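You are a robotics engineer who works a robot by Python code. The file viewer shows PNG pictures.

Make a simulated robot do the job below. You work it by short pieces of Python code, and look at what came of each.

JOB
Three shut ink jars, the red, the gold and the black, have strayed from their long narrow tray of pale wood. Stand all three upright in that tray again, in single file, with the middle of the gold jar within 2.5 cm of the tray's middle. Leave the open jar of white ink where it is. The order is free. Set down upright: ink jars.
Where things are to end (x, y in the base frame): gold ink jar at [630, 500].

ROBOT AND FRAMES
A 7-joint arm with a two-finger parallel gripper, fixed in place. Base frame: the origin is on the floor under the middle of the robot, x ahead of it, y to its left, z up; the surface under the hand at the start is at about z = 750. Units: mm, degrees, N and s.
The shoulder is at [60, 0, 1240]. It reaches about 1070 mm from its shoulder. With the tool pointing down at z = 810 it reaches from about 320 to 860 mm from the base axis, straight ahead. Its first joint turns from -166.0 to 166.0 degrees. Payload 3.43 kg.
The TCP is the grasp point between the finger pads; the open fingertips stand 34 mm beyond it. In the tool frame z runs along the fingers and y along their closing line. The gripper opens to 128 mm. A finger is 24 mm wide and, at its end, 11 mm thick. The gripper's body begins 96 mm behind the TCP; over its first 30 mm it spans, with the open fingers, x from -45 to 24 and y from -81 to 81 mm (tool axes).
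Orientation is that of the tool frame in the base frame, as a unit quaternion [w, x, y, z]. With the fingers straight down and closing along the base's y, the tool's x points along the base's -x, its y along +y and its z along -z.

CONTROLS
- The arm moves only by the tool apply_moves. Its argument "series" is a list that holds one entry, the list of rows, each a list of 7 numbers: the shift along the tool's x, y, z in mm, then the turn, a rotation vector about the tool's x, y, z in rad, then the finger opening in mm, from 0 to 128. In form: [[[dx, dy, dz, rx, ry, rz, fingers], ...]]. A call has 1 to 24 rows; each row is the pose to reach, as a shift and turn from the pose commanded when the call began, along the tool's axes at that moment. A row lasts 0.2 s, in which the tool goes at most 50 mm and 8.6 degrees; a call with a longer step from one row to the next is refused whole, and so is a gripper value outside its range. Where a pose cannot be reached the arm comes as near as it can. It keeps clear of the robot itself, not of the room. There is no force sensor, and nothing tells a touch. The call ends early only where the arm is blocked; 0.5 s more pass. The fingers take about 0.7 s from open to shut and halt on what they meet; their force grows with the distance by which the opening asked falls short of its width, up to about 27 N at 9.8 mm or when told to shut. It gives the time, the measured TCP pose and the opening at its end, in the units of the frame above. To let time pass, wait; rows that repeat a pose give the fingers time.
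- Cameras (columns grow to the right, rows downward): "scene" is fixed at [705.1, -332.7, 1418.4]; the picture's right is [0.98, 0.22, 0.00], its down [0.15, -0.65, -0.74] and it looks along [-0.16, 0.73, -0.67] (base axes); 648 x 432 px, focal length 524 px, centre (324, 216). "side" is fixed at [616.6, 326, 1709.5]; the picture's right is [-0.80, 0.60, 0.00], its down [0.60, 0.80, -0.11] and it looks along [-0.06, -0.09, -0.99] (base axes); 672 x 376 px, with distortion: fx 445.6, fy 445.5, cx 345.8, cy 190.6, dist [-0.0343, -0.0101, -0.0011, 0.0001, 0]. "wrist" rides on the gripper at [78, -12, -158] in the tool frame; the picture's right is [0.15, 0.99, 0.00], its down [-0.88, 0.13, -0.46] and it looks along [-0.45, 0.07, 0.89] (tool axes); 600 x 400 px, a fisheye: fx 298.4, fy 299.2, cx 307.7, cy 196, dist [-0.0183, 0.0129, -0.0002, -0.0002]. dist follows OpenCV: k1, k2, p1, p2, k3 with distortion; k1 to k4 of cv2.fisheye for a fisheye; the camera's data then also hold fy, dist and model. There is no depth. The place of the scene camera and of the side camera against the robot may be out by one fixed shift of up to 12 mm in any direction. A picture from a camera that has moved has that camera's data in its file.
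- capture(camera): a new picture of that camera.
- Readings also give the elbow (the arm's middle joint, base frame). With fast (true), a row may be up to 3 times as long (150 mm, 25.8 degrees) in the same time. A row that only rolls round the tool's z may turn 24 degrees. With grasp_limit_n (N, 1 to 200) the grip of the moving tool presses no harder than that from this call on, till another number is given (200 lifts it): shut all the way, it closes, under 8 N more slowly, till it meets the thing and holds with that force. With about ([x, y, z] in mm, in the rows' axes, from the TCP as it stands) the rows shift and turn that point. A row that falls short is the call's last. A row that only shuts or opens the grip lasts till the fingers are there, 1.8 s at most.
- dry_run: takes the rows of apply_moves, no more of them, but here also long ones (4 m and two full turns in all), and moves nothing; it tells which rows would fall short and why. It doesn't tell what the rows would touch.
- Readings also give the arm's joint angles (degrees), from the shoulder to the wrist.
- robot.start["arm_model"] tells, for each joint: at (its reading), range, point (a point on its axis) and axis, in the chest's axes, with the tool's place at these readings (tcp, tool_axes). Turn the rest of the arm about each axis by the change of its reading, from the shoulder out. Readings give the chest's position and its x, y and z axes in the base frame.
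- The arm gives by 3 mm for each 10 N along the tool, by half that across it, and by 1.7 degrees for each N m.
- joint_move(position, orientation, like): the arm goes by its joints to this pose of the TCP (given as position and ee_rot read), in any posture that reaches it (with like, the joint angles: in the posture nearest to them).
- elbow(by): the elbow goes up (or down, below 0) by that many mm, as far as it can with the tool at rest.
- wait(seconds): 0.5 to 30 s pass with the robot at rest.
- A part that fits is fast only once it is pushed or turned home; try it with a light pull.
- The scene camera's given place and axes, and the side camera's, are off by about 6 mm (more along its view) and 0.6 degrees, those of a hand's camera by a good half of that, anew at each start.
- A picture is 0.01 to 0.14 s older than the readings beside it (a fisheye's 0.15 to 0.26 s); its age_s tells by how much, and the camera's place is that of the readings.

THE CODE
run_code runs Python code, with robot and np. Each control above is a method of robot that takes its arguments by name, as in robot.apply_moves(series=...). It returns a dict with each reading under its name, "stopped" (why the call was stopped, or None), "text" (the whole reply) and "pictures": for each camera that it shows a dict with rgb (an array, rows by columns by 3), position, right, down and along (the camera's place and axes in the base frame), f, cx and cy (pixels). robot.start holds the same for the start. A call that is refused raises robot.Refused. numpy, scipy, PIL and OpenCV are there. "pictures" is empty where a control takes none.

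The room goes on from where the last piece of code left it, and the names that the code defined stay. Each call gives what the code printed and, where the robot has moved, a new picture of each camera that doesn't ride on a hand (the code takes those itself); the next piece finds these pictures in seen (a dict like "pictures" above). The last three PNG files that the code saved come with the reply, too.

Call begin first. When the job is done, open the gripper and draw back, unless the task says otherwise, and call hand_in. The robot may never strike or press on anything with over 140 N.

Request:
begin()

```text
The code runs in /workdir/runs/start0.
time_s: 0.0
position: [242.5, 394.9, 999.0]
ee_rot: [0.0, 0.0, 1.0, 0.0]
finger_gap: 128.1
joint angles: [-6.9, 93.3, -90.5, 128.0, -87.7, 87.6, -45.2]
elbow: [487.6, 91.3, 1264.6]
chest position: [59.6, -0.2, 1239.9]
chest axes: [[1.0, 0.0004, 0.0001], [-0.0004, 1.0, -0.0001], [-0.0001, 0.0001, 1.0]]
at 0 s; pictures: scene, side
```

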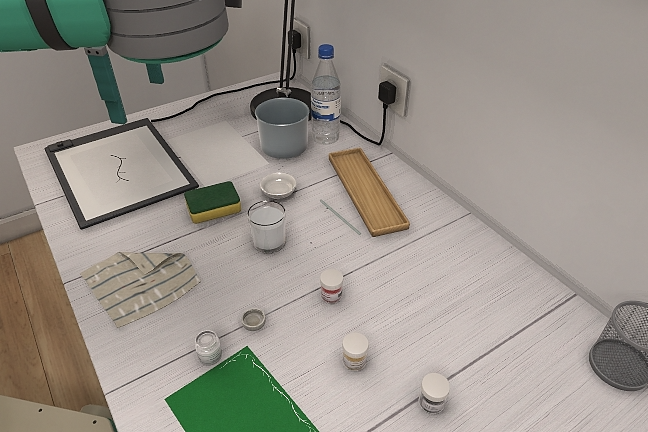

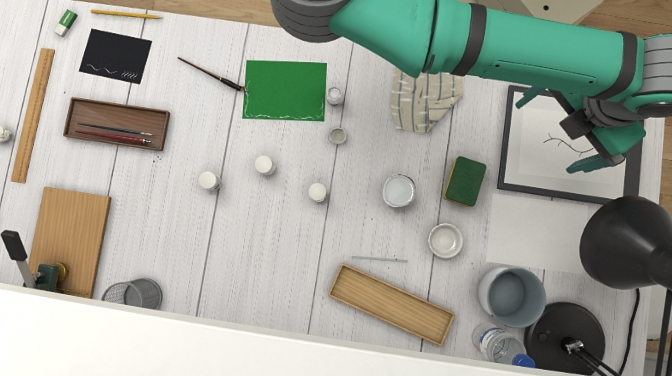

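```python
import cv2, json
from PIL import Image
s=robot.start
for k,v in s.items():
    if k!='pictures': print(k, v)
for c,p in s['pictures'].items():
    print(c,{k:v for k,v in p.items() if k!='rgb'}, p['rgb'].shape)
def save(img,name,scale=2,box=None):
    if box is not None:
        img=img[box[1]:box[3],box[0]:box[2]]
    im=cv2.resize(img,None,fx=scale,fy=scale,interpolation=cv2.INTER_CUBIC)
    Image.fromarray(im).save(name)
save(s['pictures']['scene']['rgb'],'scene.png',2.5)
save(s['pictures']['side']['rgb'],'side.png',2.5)
w=robot.capture(camera='wrist')
print(w['text'])
p=w['pictures']['wrist']
print({k:v for k,v in p.items() if k!='rgb'})
save(p['rgb'],'wrist.png',2)
```

```text
stopped None
text time_s: 0.0
position: [242.5, 394.9, 999.0]
ee_rot: [0.0, 0.0, 1.0, 0.0]
finger_gap: 128.1
joint angles: [-6.9, 93.3, -90.5, 128.0, -87.7, 87.6, -45.2]
elbow: [487.6, 91.3, 1264.6]
chest position: [59.6, -0.2, 1239.9]
chest axes: [[1.0, 0.0004, 0.0001], [-0.0004, 1.0, -0.0001], [-0.0001, 0.0001, 1.0]]
time_s 0.0
position [242.5, 394.9, 999.0]
ee_rot [0.0, 0.0, 1.0, 0.0]
finger_gap 128.1
joint angles [-6.9, 93.3, -90.5, 128.0, -87.7, 87.6, -45.2]
elbow [487.6, 91.3, 1264.6]
chest position [59.6, -0.2, 1239.9]
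chest axes [[1.0, 0.0004, 0.0001], [-0.0004, 1.0, -0.0001], [-0.0001, 0.0001, 1.0]]
arm_model {'at': [-6.89, 93.27, -90.45, 127.97, -87.7, 87.63, -45.22], 'range': [[-164.0, 164.0], [-84.0, 124.0], [-147.0, 147.0], [2.0, 147.0], [-164.0, 164.0], [-115.0, 115.0], [-172.0, 172.0]], 'point': [[0.1, -0.1, 100.2], [0.1, -0.1, 0.2], [129.3, 15.5, 7.6], [426.0, 92.2, 24.6], [367.9, 208.3, 21.1], [183.4, 394.1, 10.3], [183.4, 394.1, -59.7]], 'axis': [[-0.0001, 0.0001, -1.0], [0.1199, -0.9928, -0.0001], [0.9912, 0.1198, 0.0569], [-0.0575, 0.001, 0.9983], [-0.704, 0.709, -0.0412], [-0.7096, -0.7046, 0.0], [-0.0001, 0.0001, -1.0]], 'slides': [False, False, False, False, False, False, False], 'tcp': [183.4, 394.1, -240.7], 'tool_axes': [[-1.0, -0.0003, 0.0001], [-0.0003, 1.0, 0.0001], [-0.0001, 0.0001, -1.0]]}
scene {'position': array([ 705.1, -332.7, 1418.4]), 'right': array([0.9754, 0.2204, 0.    ]), 'down': array([ 0.1472, -0.6513, -0.7444]), 'along': array([-0.1641,  0.7261, -0.6678]), 'f': 524.4, 'cx': 324.0, 'cy': 216.0, 'age_s': 0.067} (432, 648, 3)
wrist {'position': array([ 165.3,  382.9, 1156.2]), 'right': array([-0.1481,  0.989 ,  0.0012]), 'down': array([0.8803, 0.1312, 0.4558]), 'along': array([ 0.4506,  0.0685, -0.8901]), 'f': 298.4, 'cx': 307.7, 'cy': 196.0, 'fy': 299.2, 'dist': array([-0.0183,  0.0129, -0.0002, -0.0002]), 'model': 'fisheye', 'age_s': 0.22} (400, 600, 3)
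side {'position': array([ 616.6,  326. , 1709.5]), 'right': array([-0.8004,  0.5995,  0.    ]), 'down': array([ 0.5961,  0.7958, -0.107 ]), 'along': array([-0.0642, -0.0857, -0.9943]), 'f': 445.6, 'cx': 345.8, 'cy': 190.6, 'fy': 445.5, 'dist': array([-0.0343, -0.0101, -0.0011,  0.0001,  0.    ]), 'model': 'radial', 'age_s': 0.112} (376, 672, 3)
taken
{'position': array([ 165.3,  382.9, 1156.2]), 'right': array([-0.1481,  0.989 ,  0.0012]), 'down': array([0.8803, 0.1312, 0.4558]), 'along': array([ 0.4506,  0.0685, -0.8901]), 'f': 298.4, 'cx': 307.7, 'cy': 196.0, 'fy': 299.2, 'dist': array([-0.0183,  0.0129, -0.0002, -0.0002]), 'model': 'fisheye', 'age_s': 0.22}
at 0 s; pictures: scene.png, side.png, wrist.png
```

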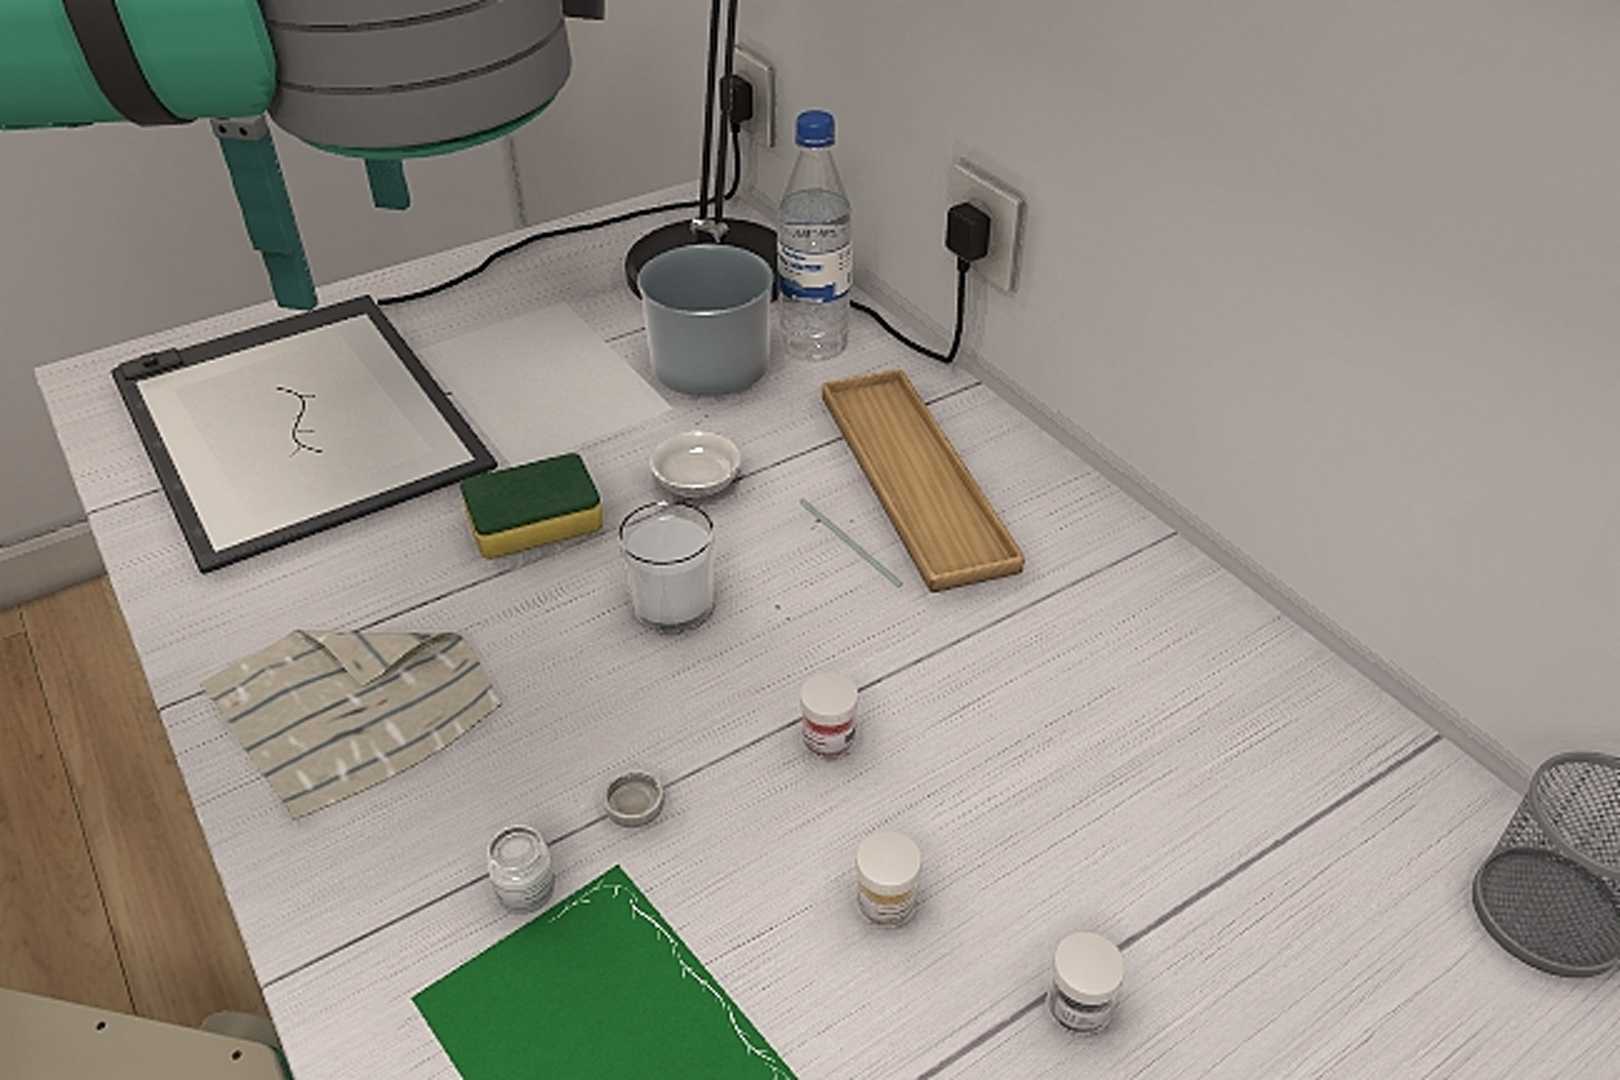

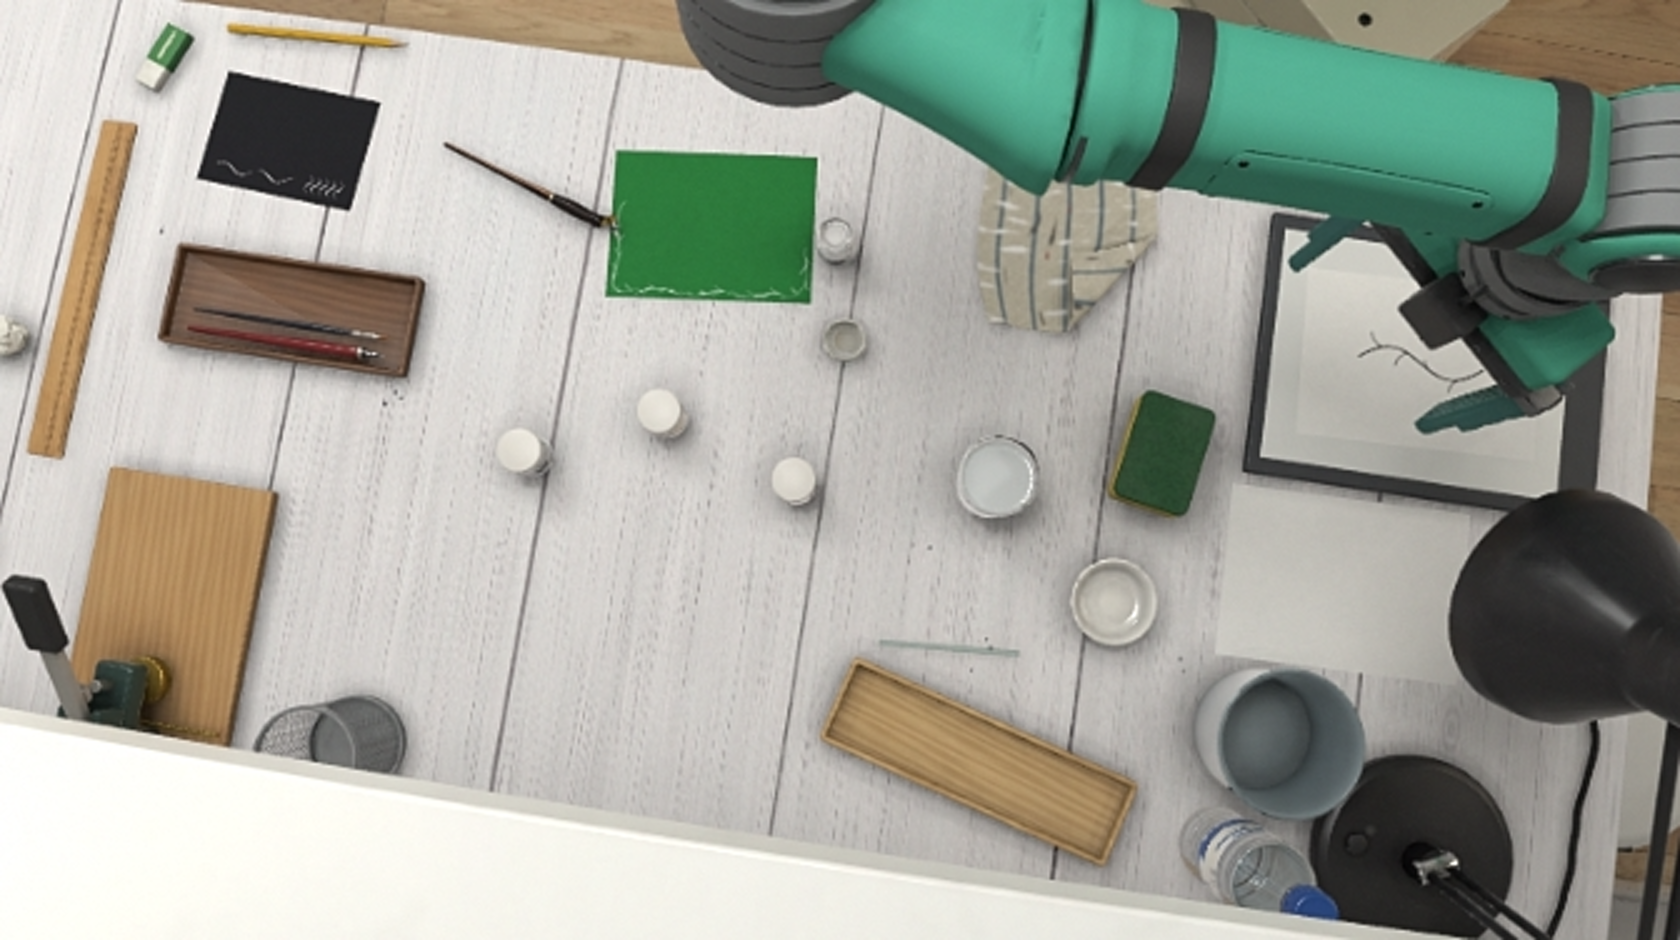

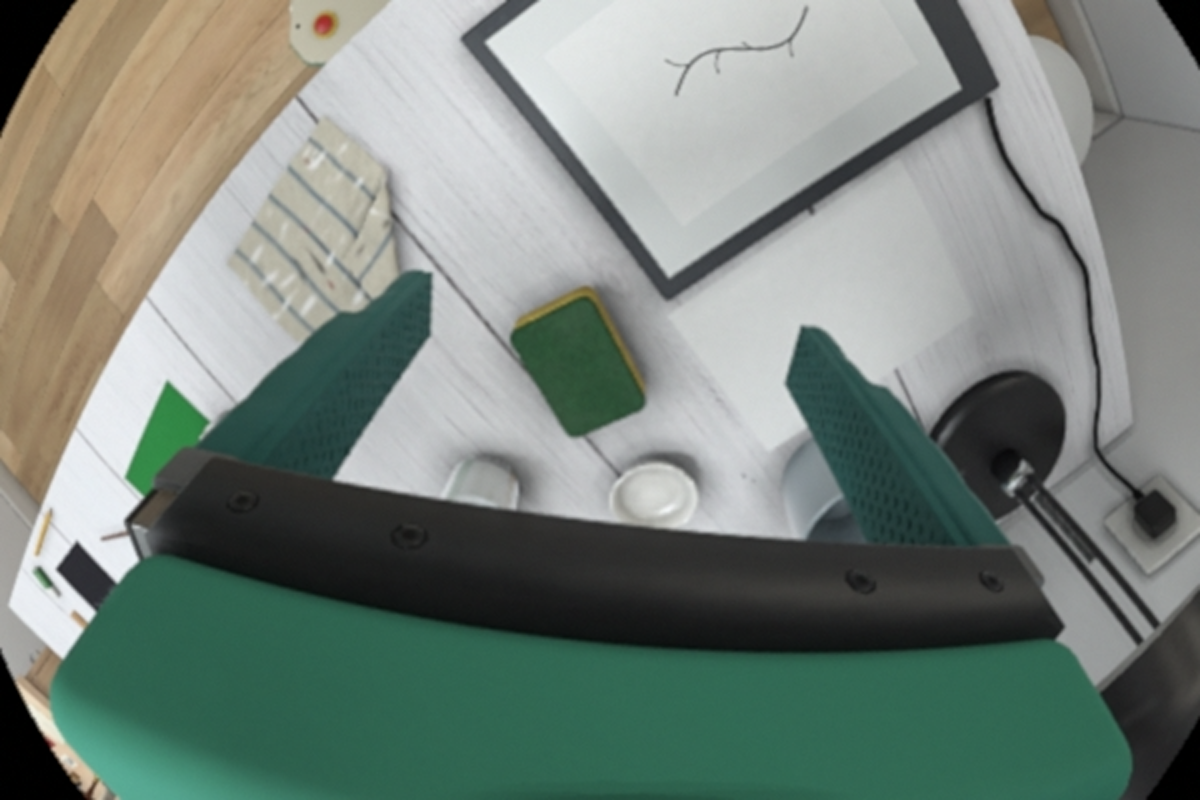

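```python
def Rcam(p): 
    R=np.stack([p['right'],p['down'],p['along']],1).astype(float)
    u,_,vt=np.linalg.svd(R); return u@vt
def Kmat(p): return np.array([[p['f'],0,p['cx']],[0,p.get('fy',p['f']),p['cy']],[0,0,1.]])
def ray(p,uv):
    uv=np.array(uv,float).reshape(1,1,2)
    m=p.get('model')
    if m=='fisheye':
        n=cv2.fisheye.undistortPoints(uv,Kmat(p),np.array(p['dist'],float).reshape(4,1)).ravel()
    elif m=='radial':
        n=cv2.undistortPoints(uv,Kmat(p),np.array(p['dist'],float)).ravel()
    else:
        n=np.array([(uv[0,0,0]-p['cx'])/p['f'],(uv[0,0,1]-p['cy'])/p['f']])
    d=Rcam(p)@np.array([n[0],n[1],1.]); return np.array(p['position'],float), d/np.linalg.norm(d)
def onz(p,uv,z):
    o,d=ray(p,uv); return o+d*(z-o[2])/d[2]
def proj(p,X):
    X=np.atleast_2d(np.array(X,float))
    c=(X-p['position'])@Rcam(p)
    m=p.get('model')
    if m=='fisheye':
        r=np.hypot(c[:,0],c[:,1]); th=np.arctan2(r,c[:,2]); k=p['dist']
        td=th*(1+k[0]*th**2+k[1]*th**4+k[2]*th**6+k[3]*th**8)
        return np.stack([p['f']*td*c[:,0]/r+p['cx'],p['fy']*td*c[:,1]/r+p['cy']],1)
    d=np.array(p['dist'],float) if m=='radial' else np.zeros(5)
    return cv2.projectPoints(c.reshape(-1,1,3),np.zeros(3),np.zeros(3),Kmat(p),d)[0].reshape(-1,2)
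def tri(obs):
    A=np.zeros((3,3));b=np.zeros(3);rs=[]
    for p,uv in obs:
        o,d=ray(p,uv);M=np.eye(3)-np.outer(d,d);A+=M;b+=M@o;rs.append((o,M))
    X=np.linalg.solve(A,b)
    return X.round(1),[round(float(np.linalg.norm(M@(X-o))),1) for o,M in rs]
sc=s['pictures']['scene'];sd=s['pictures']['side'];wr0=s['pictures']['wrist']
def u(x,y,k=2.5): return ((x+.5)/k-.5,(y+.5)/k-.5)
for n,a,b in [('red',(829,692),(793,479)),('gold',(889,856),(659,411)),('black',(1088,962),(519,451)),
  ('trayA',(930,577),(858,659)),('trayB',(1024,560),(822,736)),('trayC',(902,371),(1104,863)),('trayD',(823,383),(1137,785)),
  ('green',(618,866),(811,303)),('green2',(412,997),(817,158)),('glass',(667,531),(998,476)),('bottle',(815,118),(1312,905)),('cup',(706,278),(1292,742)),('rod1',(803,501),(1019,653)),('rod2',(900,585),(880,642))]:
    print(n,tri([(sc,u(*a)),(sd,u(*b))]))
save(sc['rgb'],'a.png',6,(300,250,470,425))
save(sd['rgb'],'b.png',6,(185,110,360,220))
```

```text
red (array([600.2, 211.3, 792.5]), [6.0, 6.0])
gold (array([657.4,  98.7, 792.4]), [4.5, 4.5])
black (array([770.9,  56.5, 792.9]), [4.1, 4.1])
trayA (array([644.9, 362.8, 762.3]), [7.8, 7.8])
trayB (array([708.4, 396.3, 762.2]), [6.6, 6.6])
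trayC (array([581.1, 620.3, 760.1]), [9.0, 9.0])
trayD (array([518.8, 586.1, 760.6]), [10.2, 10.2])
green (array([495.3,  88.5, 744.4]), [4.4, 4.4])
green2 (array([411.1, -17. , 742.8]), [4.3, 4.3])
glass (array([465.2, 310.8, 815.9]), [7.5, 7.5])
bottle (array([494.1, 660.4, 965.2]), [9.7, 9.7])
cup (array([409.1, 613.4, 833.6]), [9.8, 9.8])
rod1 (array([532.1, 441.6, 748.2]), [8.0, 8.0])
rod2 (array([622.5, 363.1, 749.1]), [7.0, 7.0])
at 0 s; pictures: a.png, b.png
```

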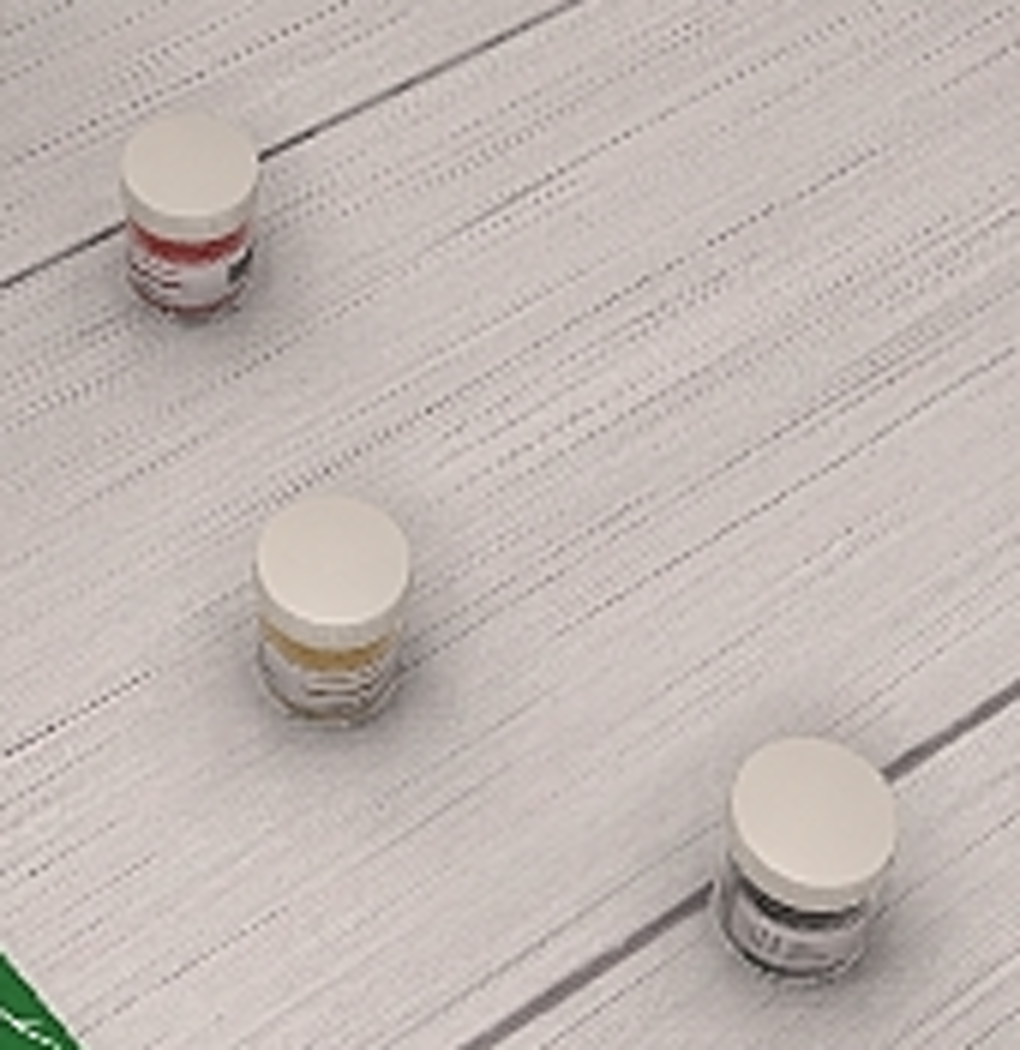

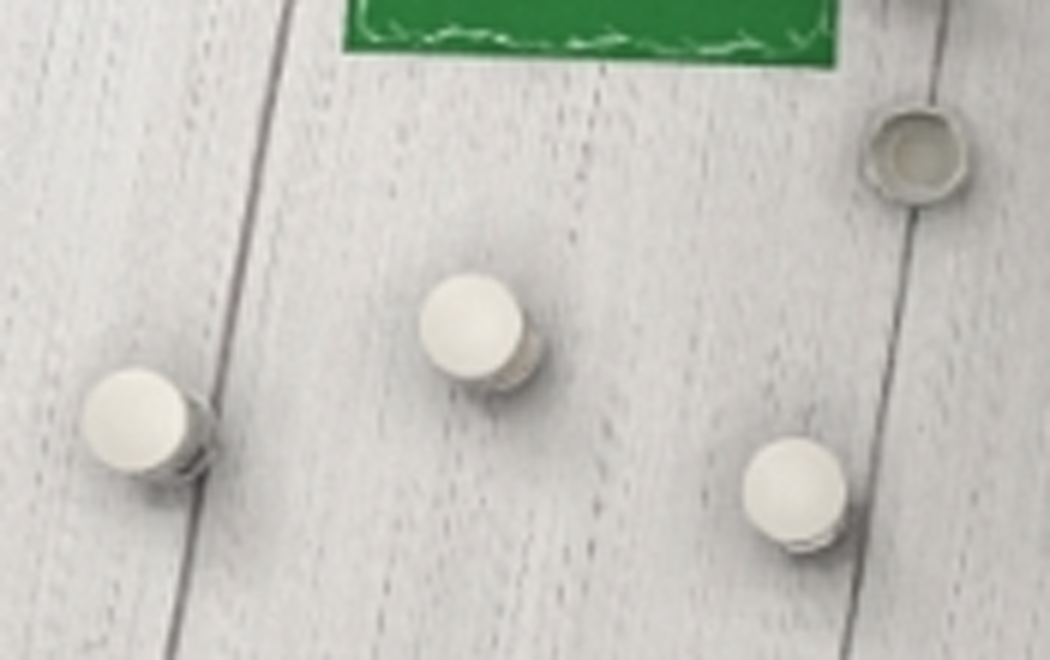

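```python
n=np.array([0.72,0.69,0]);n/=np.linalg.norm(n)
for a in [(980,382),(1176,535),(1437,737)]:
    X=onz(sc,u(*a),748);print('back edge',X.round(),X@n)
for z in [1000,1100,1200,1300,1400,1500]:
    A=onz(sd,u(0,707),z);B=onz(sd,u(770,835),z);C=onz(sd,u(1400,925),z)
    print(z,A.round(),B.round(),C.round(),(B@n).round())
for z in [1000,1100,1200,1300]:
    A=onz(sd,u(1565,605),z);B=onz(sd,u(1450,605),z);print('lamp',z,A.round(),B.round())
print('tray n', np.array([630,500,0])@n)
save(wr0['rgb'],'a.png',5,(430,200,600,400))
```

```text
back edge [640. 635. 748.] 901.2419263623237
back edge [813. 465. 748.] 908.5528427953903
back edge [984. 299. 748.] 916.9613282555696
1000 [1107.   50. 1000.] [ 752.  409. 1000.] [ 472.  690. 1000.] 826.0
1100 [1038.   89. 1100.] [ 733.  397. 1100.] [ 493.  639. 1100.] 804.0
1200 [ 969.  128. 1200.] [ 714.  385. 1200.] [ 513.  587. 1200.] 782.0
1300 [ 900.  167. 1300.] [ 695.  374. 1300.] [ 533.  536. 1300.] 760.0
1400 [ 831.  206. 1400.] [ 676.  362. 1400.] [ 554.  485. 1400.] 738.0
1500 [ 761.  245. 1500.] [ 657.  350. 1500.] [ 574.  433. 1500.] 717.0
lamp 1000 [ 260.  601. 1000.] [ 321.  555. 1000.]
lamp 1100 [ 311.  562. 1100.] [ 363.  523. 1100.]
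lamp 1200 [ 361.  524. 1200.] [ 404.  491. 1200.]
lamp 1300 [ 411.  485. 1300.] [ 446.  458. 1300.]
tray n 800.8052508405246
at 0 s; pictures: a.png
```

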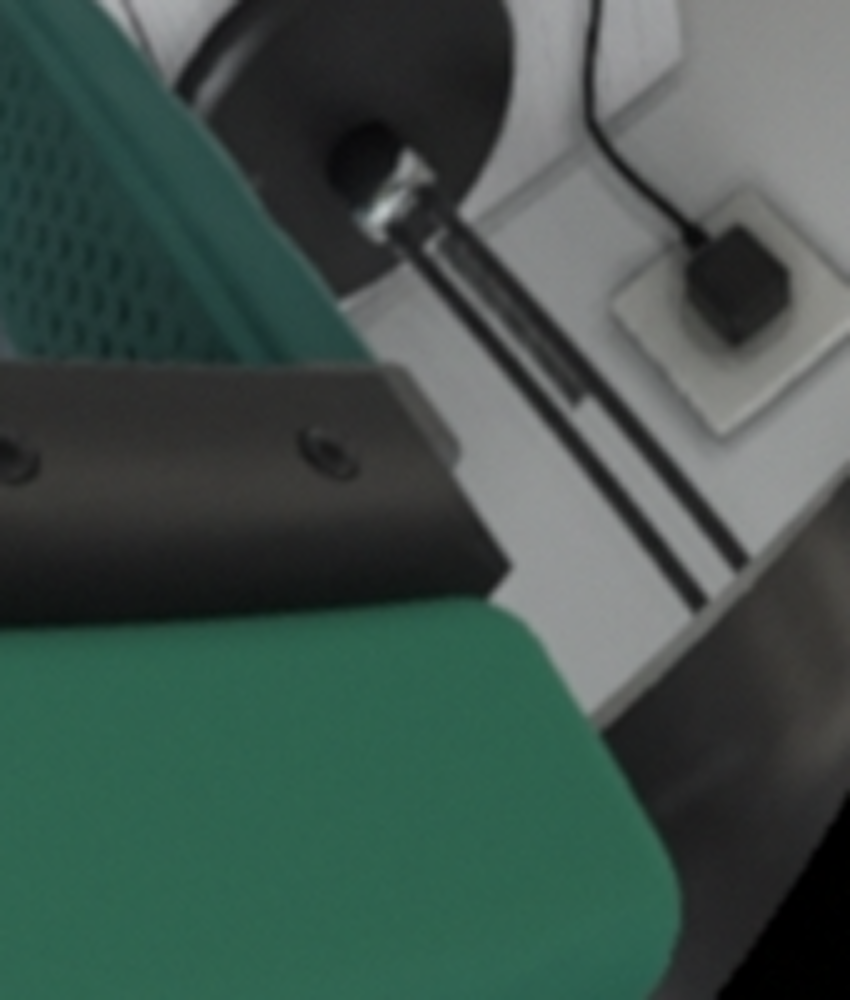

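```python
from scipy.spatial.transform import Rotation as Rot
def q2R(q): return Rot.from_quat([q[1],q[2],q[3],q[0]]).as_matrix()
def Rdown(yaw,tilt=0):
    # yaw: turn about base z from the start orientation (closing line at 90+yaw deg)
    return Rot.from_euler('z',yaw,degrees=True).as_matrix()@np.diag([-1.,1,-1])@Rot.from_euler('y',tilt,degrees=True).as_matrix()
cmd={'p':np.array(s['position'],float),'R':q2R(s['ee_rot']),'g':128.}
def rows_to(p,R,g,step=30,astep=6,hold=0):
    dp=cmd['R'].T@(np.array(p,float)-cmd['p']); rv=Rot.from_matrix(cmd['R'].T@R).as_rotvec()
    n=max(1,int(np.ceil(max(np.linalg.norm(dp)/step,np.degrees(np.linalg.norm(rv))/astep))))
    if n>=3:
        fr=np.concatenate([[0.4],np.ones(n-1),[0.4,0.2]]); fr=np.cumsum(fr)/fr.sum()
    else: fr=np.arange(1,n+1)/n
    fr=list(fr)+[1.]*hold
    return [[*map(float,dp*f),*map(float,rv*f),float(g)] for f in fr]
def show(r):
    R=q2R(r['ee_rot'])
    print('t',r['time_s'],'pos',r['position'],'err',(np.array(r['position'])-cmd['p']).round(1),'rot err',np.degrees(Rot.from_matrix(R@cmd['R'].T).as_rotvec()).round(2),'gap',r['finger_gap'],'elbow',r['elbow'],'q',r['joint angles'],'stopped',r['stopped'])
def go(p=None,R=None,g=None,step=30,astep=6,hold=0,**kw):
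    global last
    p=cmd['p'] if p is None else np.array(p,float); R=cmd['R'] if R is None else R; g=cmd['g'] if g is None else g
    rows=rows_to(p,R,g,step,astep,hold)
    assert len(rows)<=24,len(rows)
    r=robot.apply_moves(series=[rows],**kw)
    cmd.update(p=p.copy(),R=R.copy(),g=g); last=r; show(r)
    if r['stopped'] or np.linalg.norm(np.array(r['position'])-p)>5:
        print(r['text']); raise RuntimeError('fell short')
    return r
def dry(p,R):
    rows=rows_to(p,R,cmd['g'],step=60,astep=12)
    print(robot.dry_run(series=[rows])['text'])
W={}
def snap(name,scale=2):
    robot.wait(seconds=0.5)
    p=robot.capture(camera='wrist')['pictures']['wrist']; W[name]=p; save(p['rgb'],name+'.png',scale); return p
dry([300,280,999],Rdown(0))
go([300,280,999])
dry([480,170,980],Rdown(0))
r=go([480,170,980])
print(r['pictures'].keys())
snap('w1')
```

```text
every row is in reach
t 1.8 pos [301.0, 279.3, 999.5] err [ 1.  -0.7  0.5] rot err [0.11 0.   0.11] gap 128.1 elbow [491.0, -60.4, 1267.7] q [13.0, 93.5, -90.1, 138.6, -87.8, 87.2, -54.4] stopped None
every row is in reach
t 4.3 pos [480.7, 168.5, 980.8] err [ 0.7 -1.5  0.8] rot err [0.   0.   0.11] gap 128.1 elbow [438.5, -217.3, 1252.1] q [35.0, 91.8, -92.5, 124.8, -89.9, 86.9, -90.3] stopped None
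dict_keys([])
at 5 s; pictures: scene, side, w1.png
```

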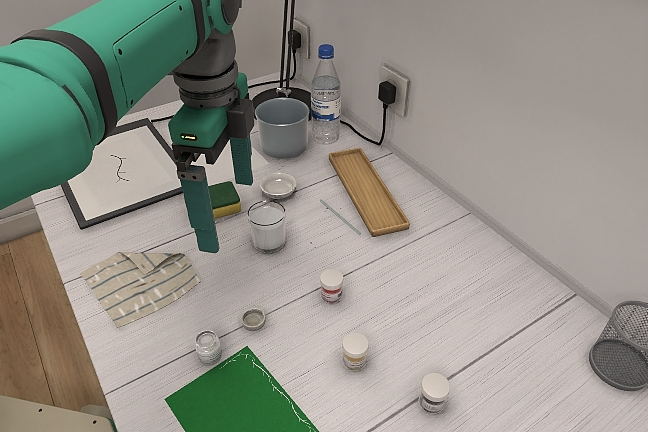

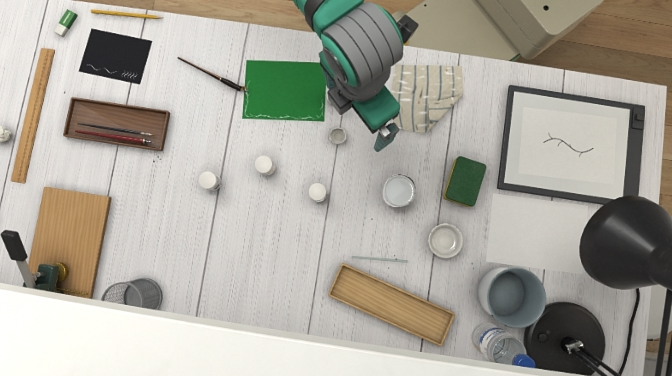

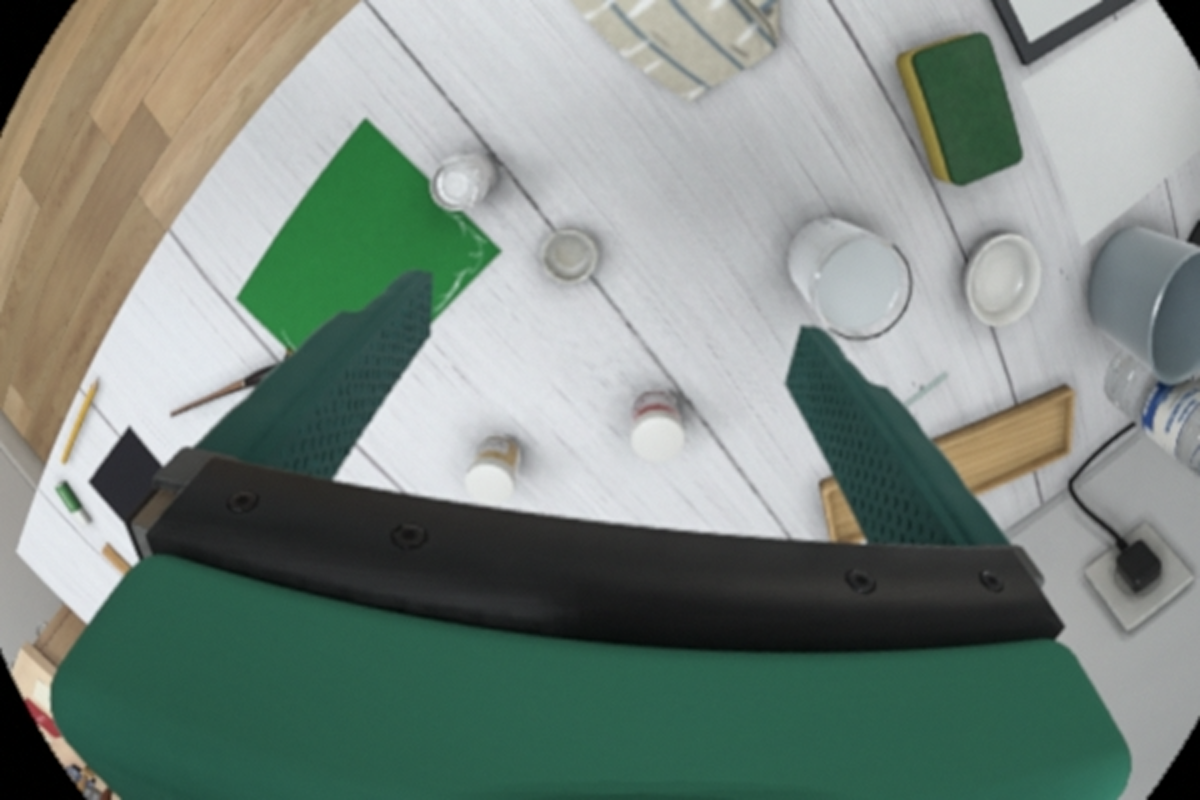

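```python
dry([640,130,900],Rdown(0))
go([640,130,900])
snap('w2')
dry([720,130,900],Rdown(29.5))
go([720,130,900],Rdown(29.5))
snap('w3')
```

```text
every row is in reach
t 6.9 pos [642.1, 129.0, 900.4] err [ 2.1 -1.   0.4] rot err [0.   0.11 0.  ] gap 128.1 elbow [442.0, -199.9, 1206.3] q [32.9, 86.2, -98.1, 97.7, -94.9, 82.5, -114.6] stopped None
every row is in reach
t 9.3 pos [720.9, 129.0, 900.9] err [ 0.9 -1.   0.9] rot err [ 0.05  0.25 -0.07] gap 128.1 elbow [464.1, -158.8, 1207.8] q [26.4, 86.5, -97.7, 80.4, -92.1, 81.9, -155.1] stopped None
at 10 s; pictures: scene, side, w2.png, w3.png
```

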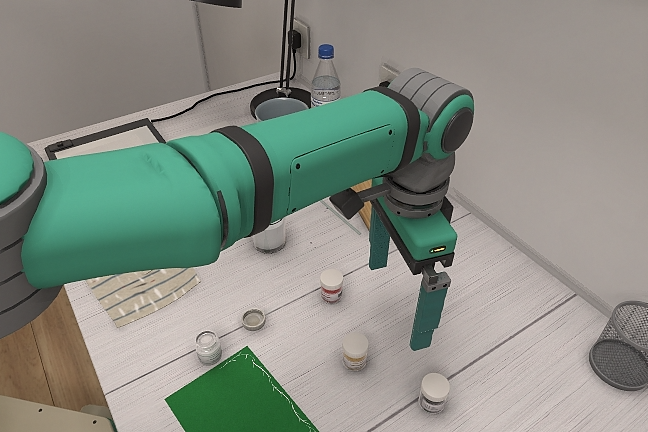

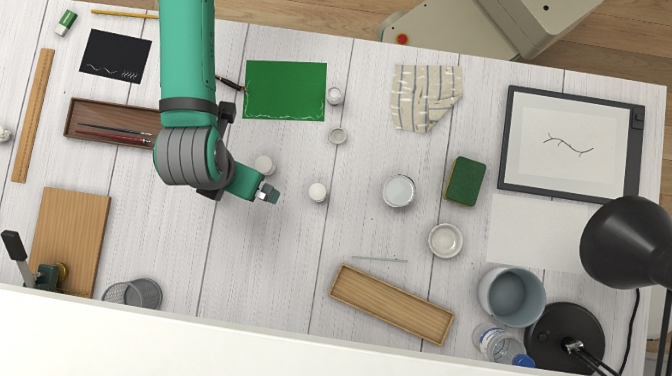

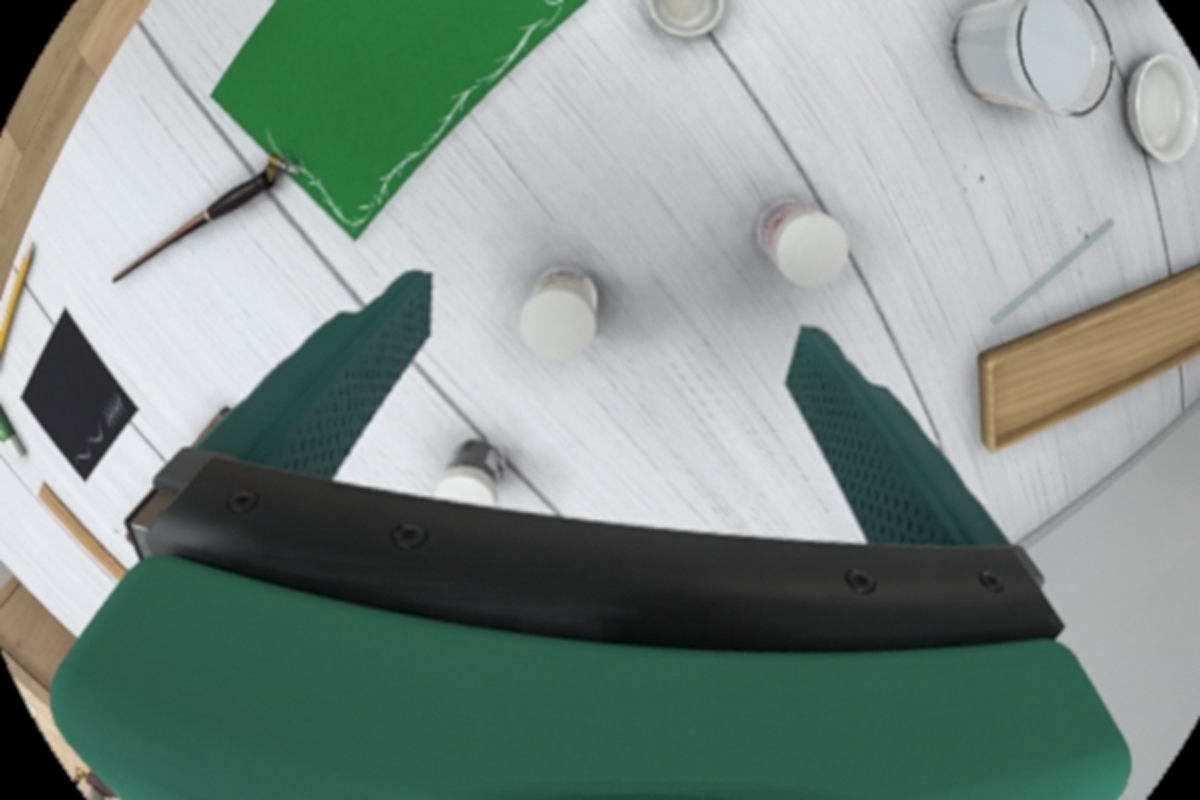

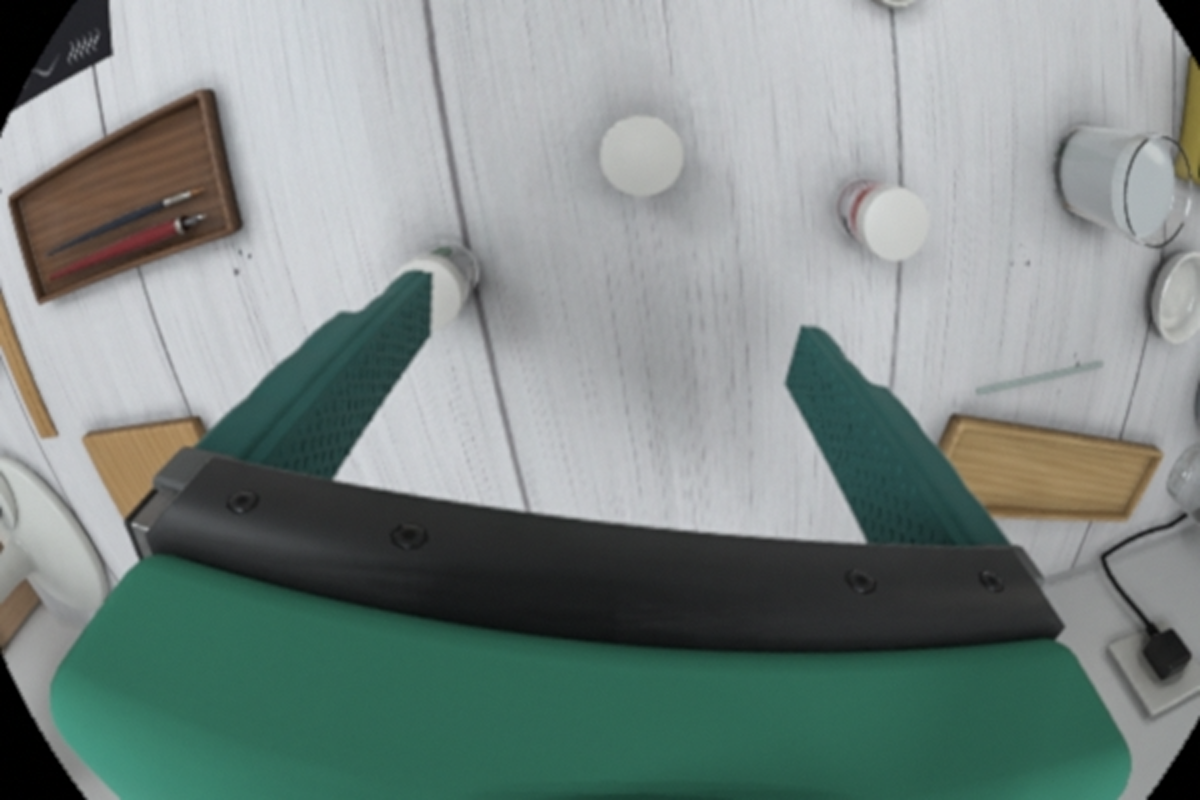

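```python
go([770,70,900],Rdown(0))
snap('w4')
go([600,260,900],Rdown(15))
snap('w5')
dry([600,430,900],Rdown(29.5))
go([600,430,900],Rdown(29.5))
snap('w6')
```

```text
t 11.5 pos [771.0, 69.7, 900.4] err [ 1.  -0.3  0.4] rot err [-0.11 -0.23  0.11] gap 128.1 elbow [466.3, -161.5, 1204.8] q [27.1, 86.2, -97.3, 69.9, -91.1, 81.8, -137.0] stopped None
t 14.7 pos [600.9, 259.8, 900.5] err [ 0.9 -0.2  0.5] rot err [-0.23 -0.03 -0.18] gap 128.1 elbow [481.9, -104.9, 1208.2] q [19.2, 86.6, -98.4, 96.8, -94.6, 82.2, -116.6] stopped None
every row is in reach
t 17.0 pos [600.5, 429.3, 899.1] err [ 0.5 -0.7 -0.9] rot err [ 0.11  0.03 -0.07] gap 128.1 elbow [491.5, 59.2, 1201.0] q [-2.8, 85.4, -96.3, 76.1, -92.8, 82.7, -130.1] stopped None
at 18 s; pictures: scene, side, w4.png, w5.png, w6.png
```

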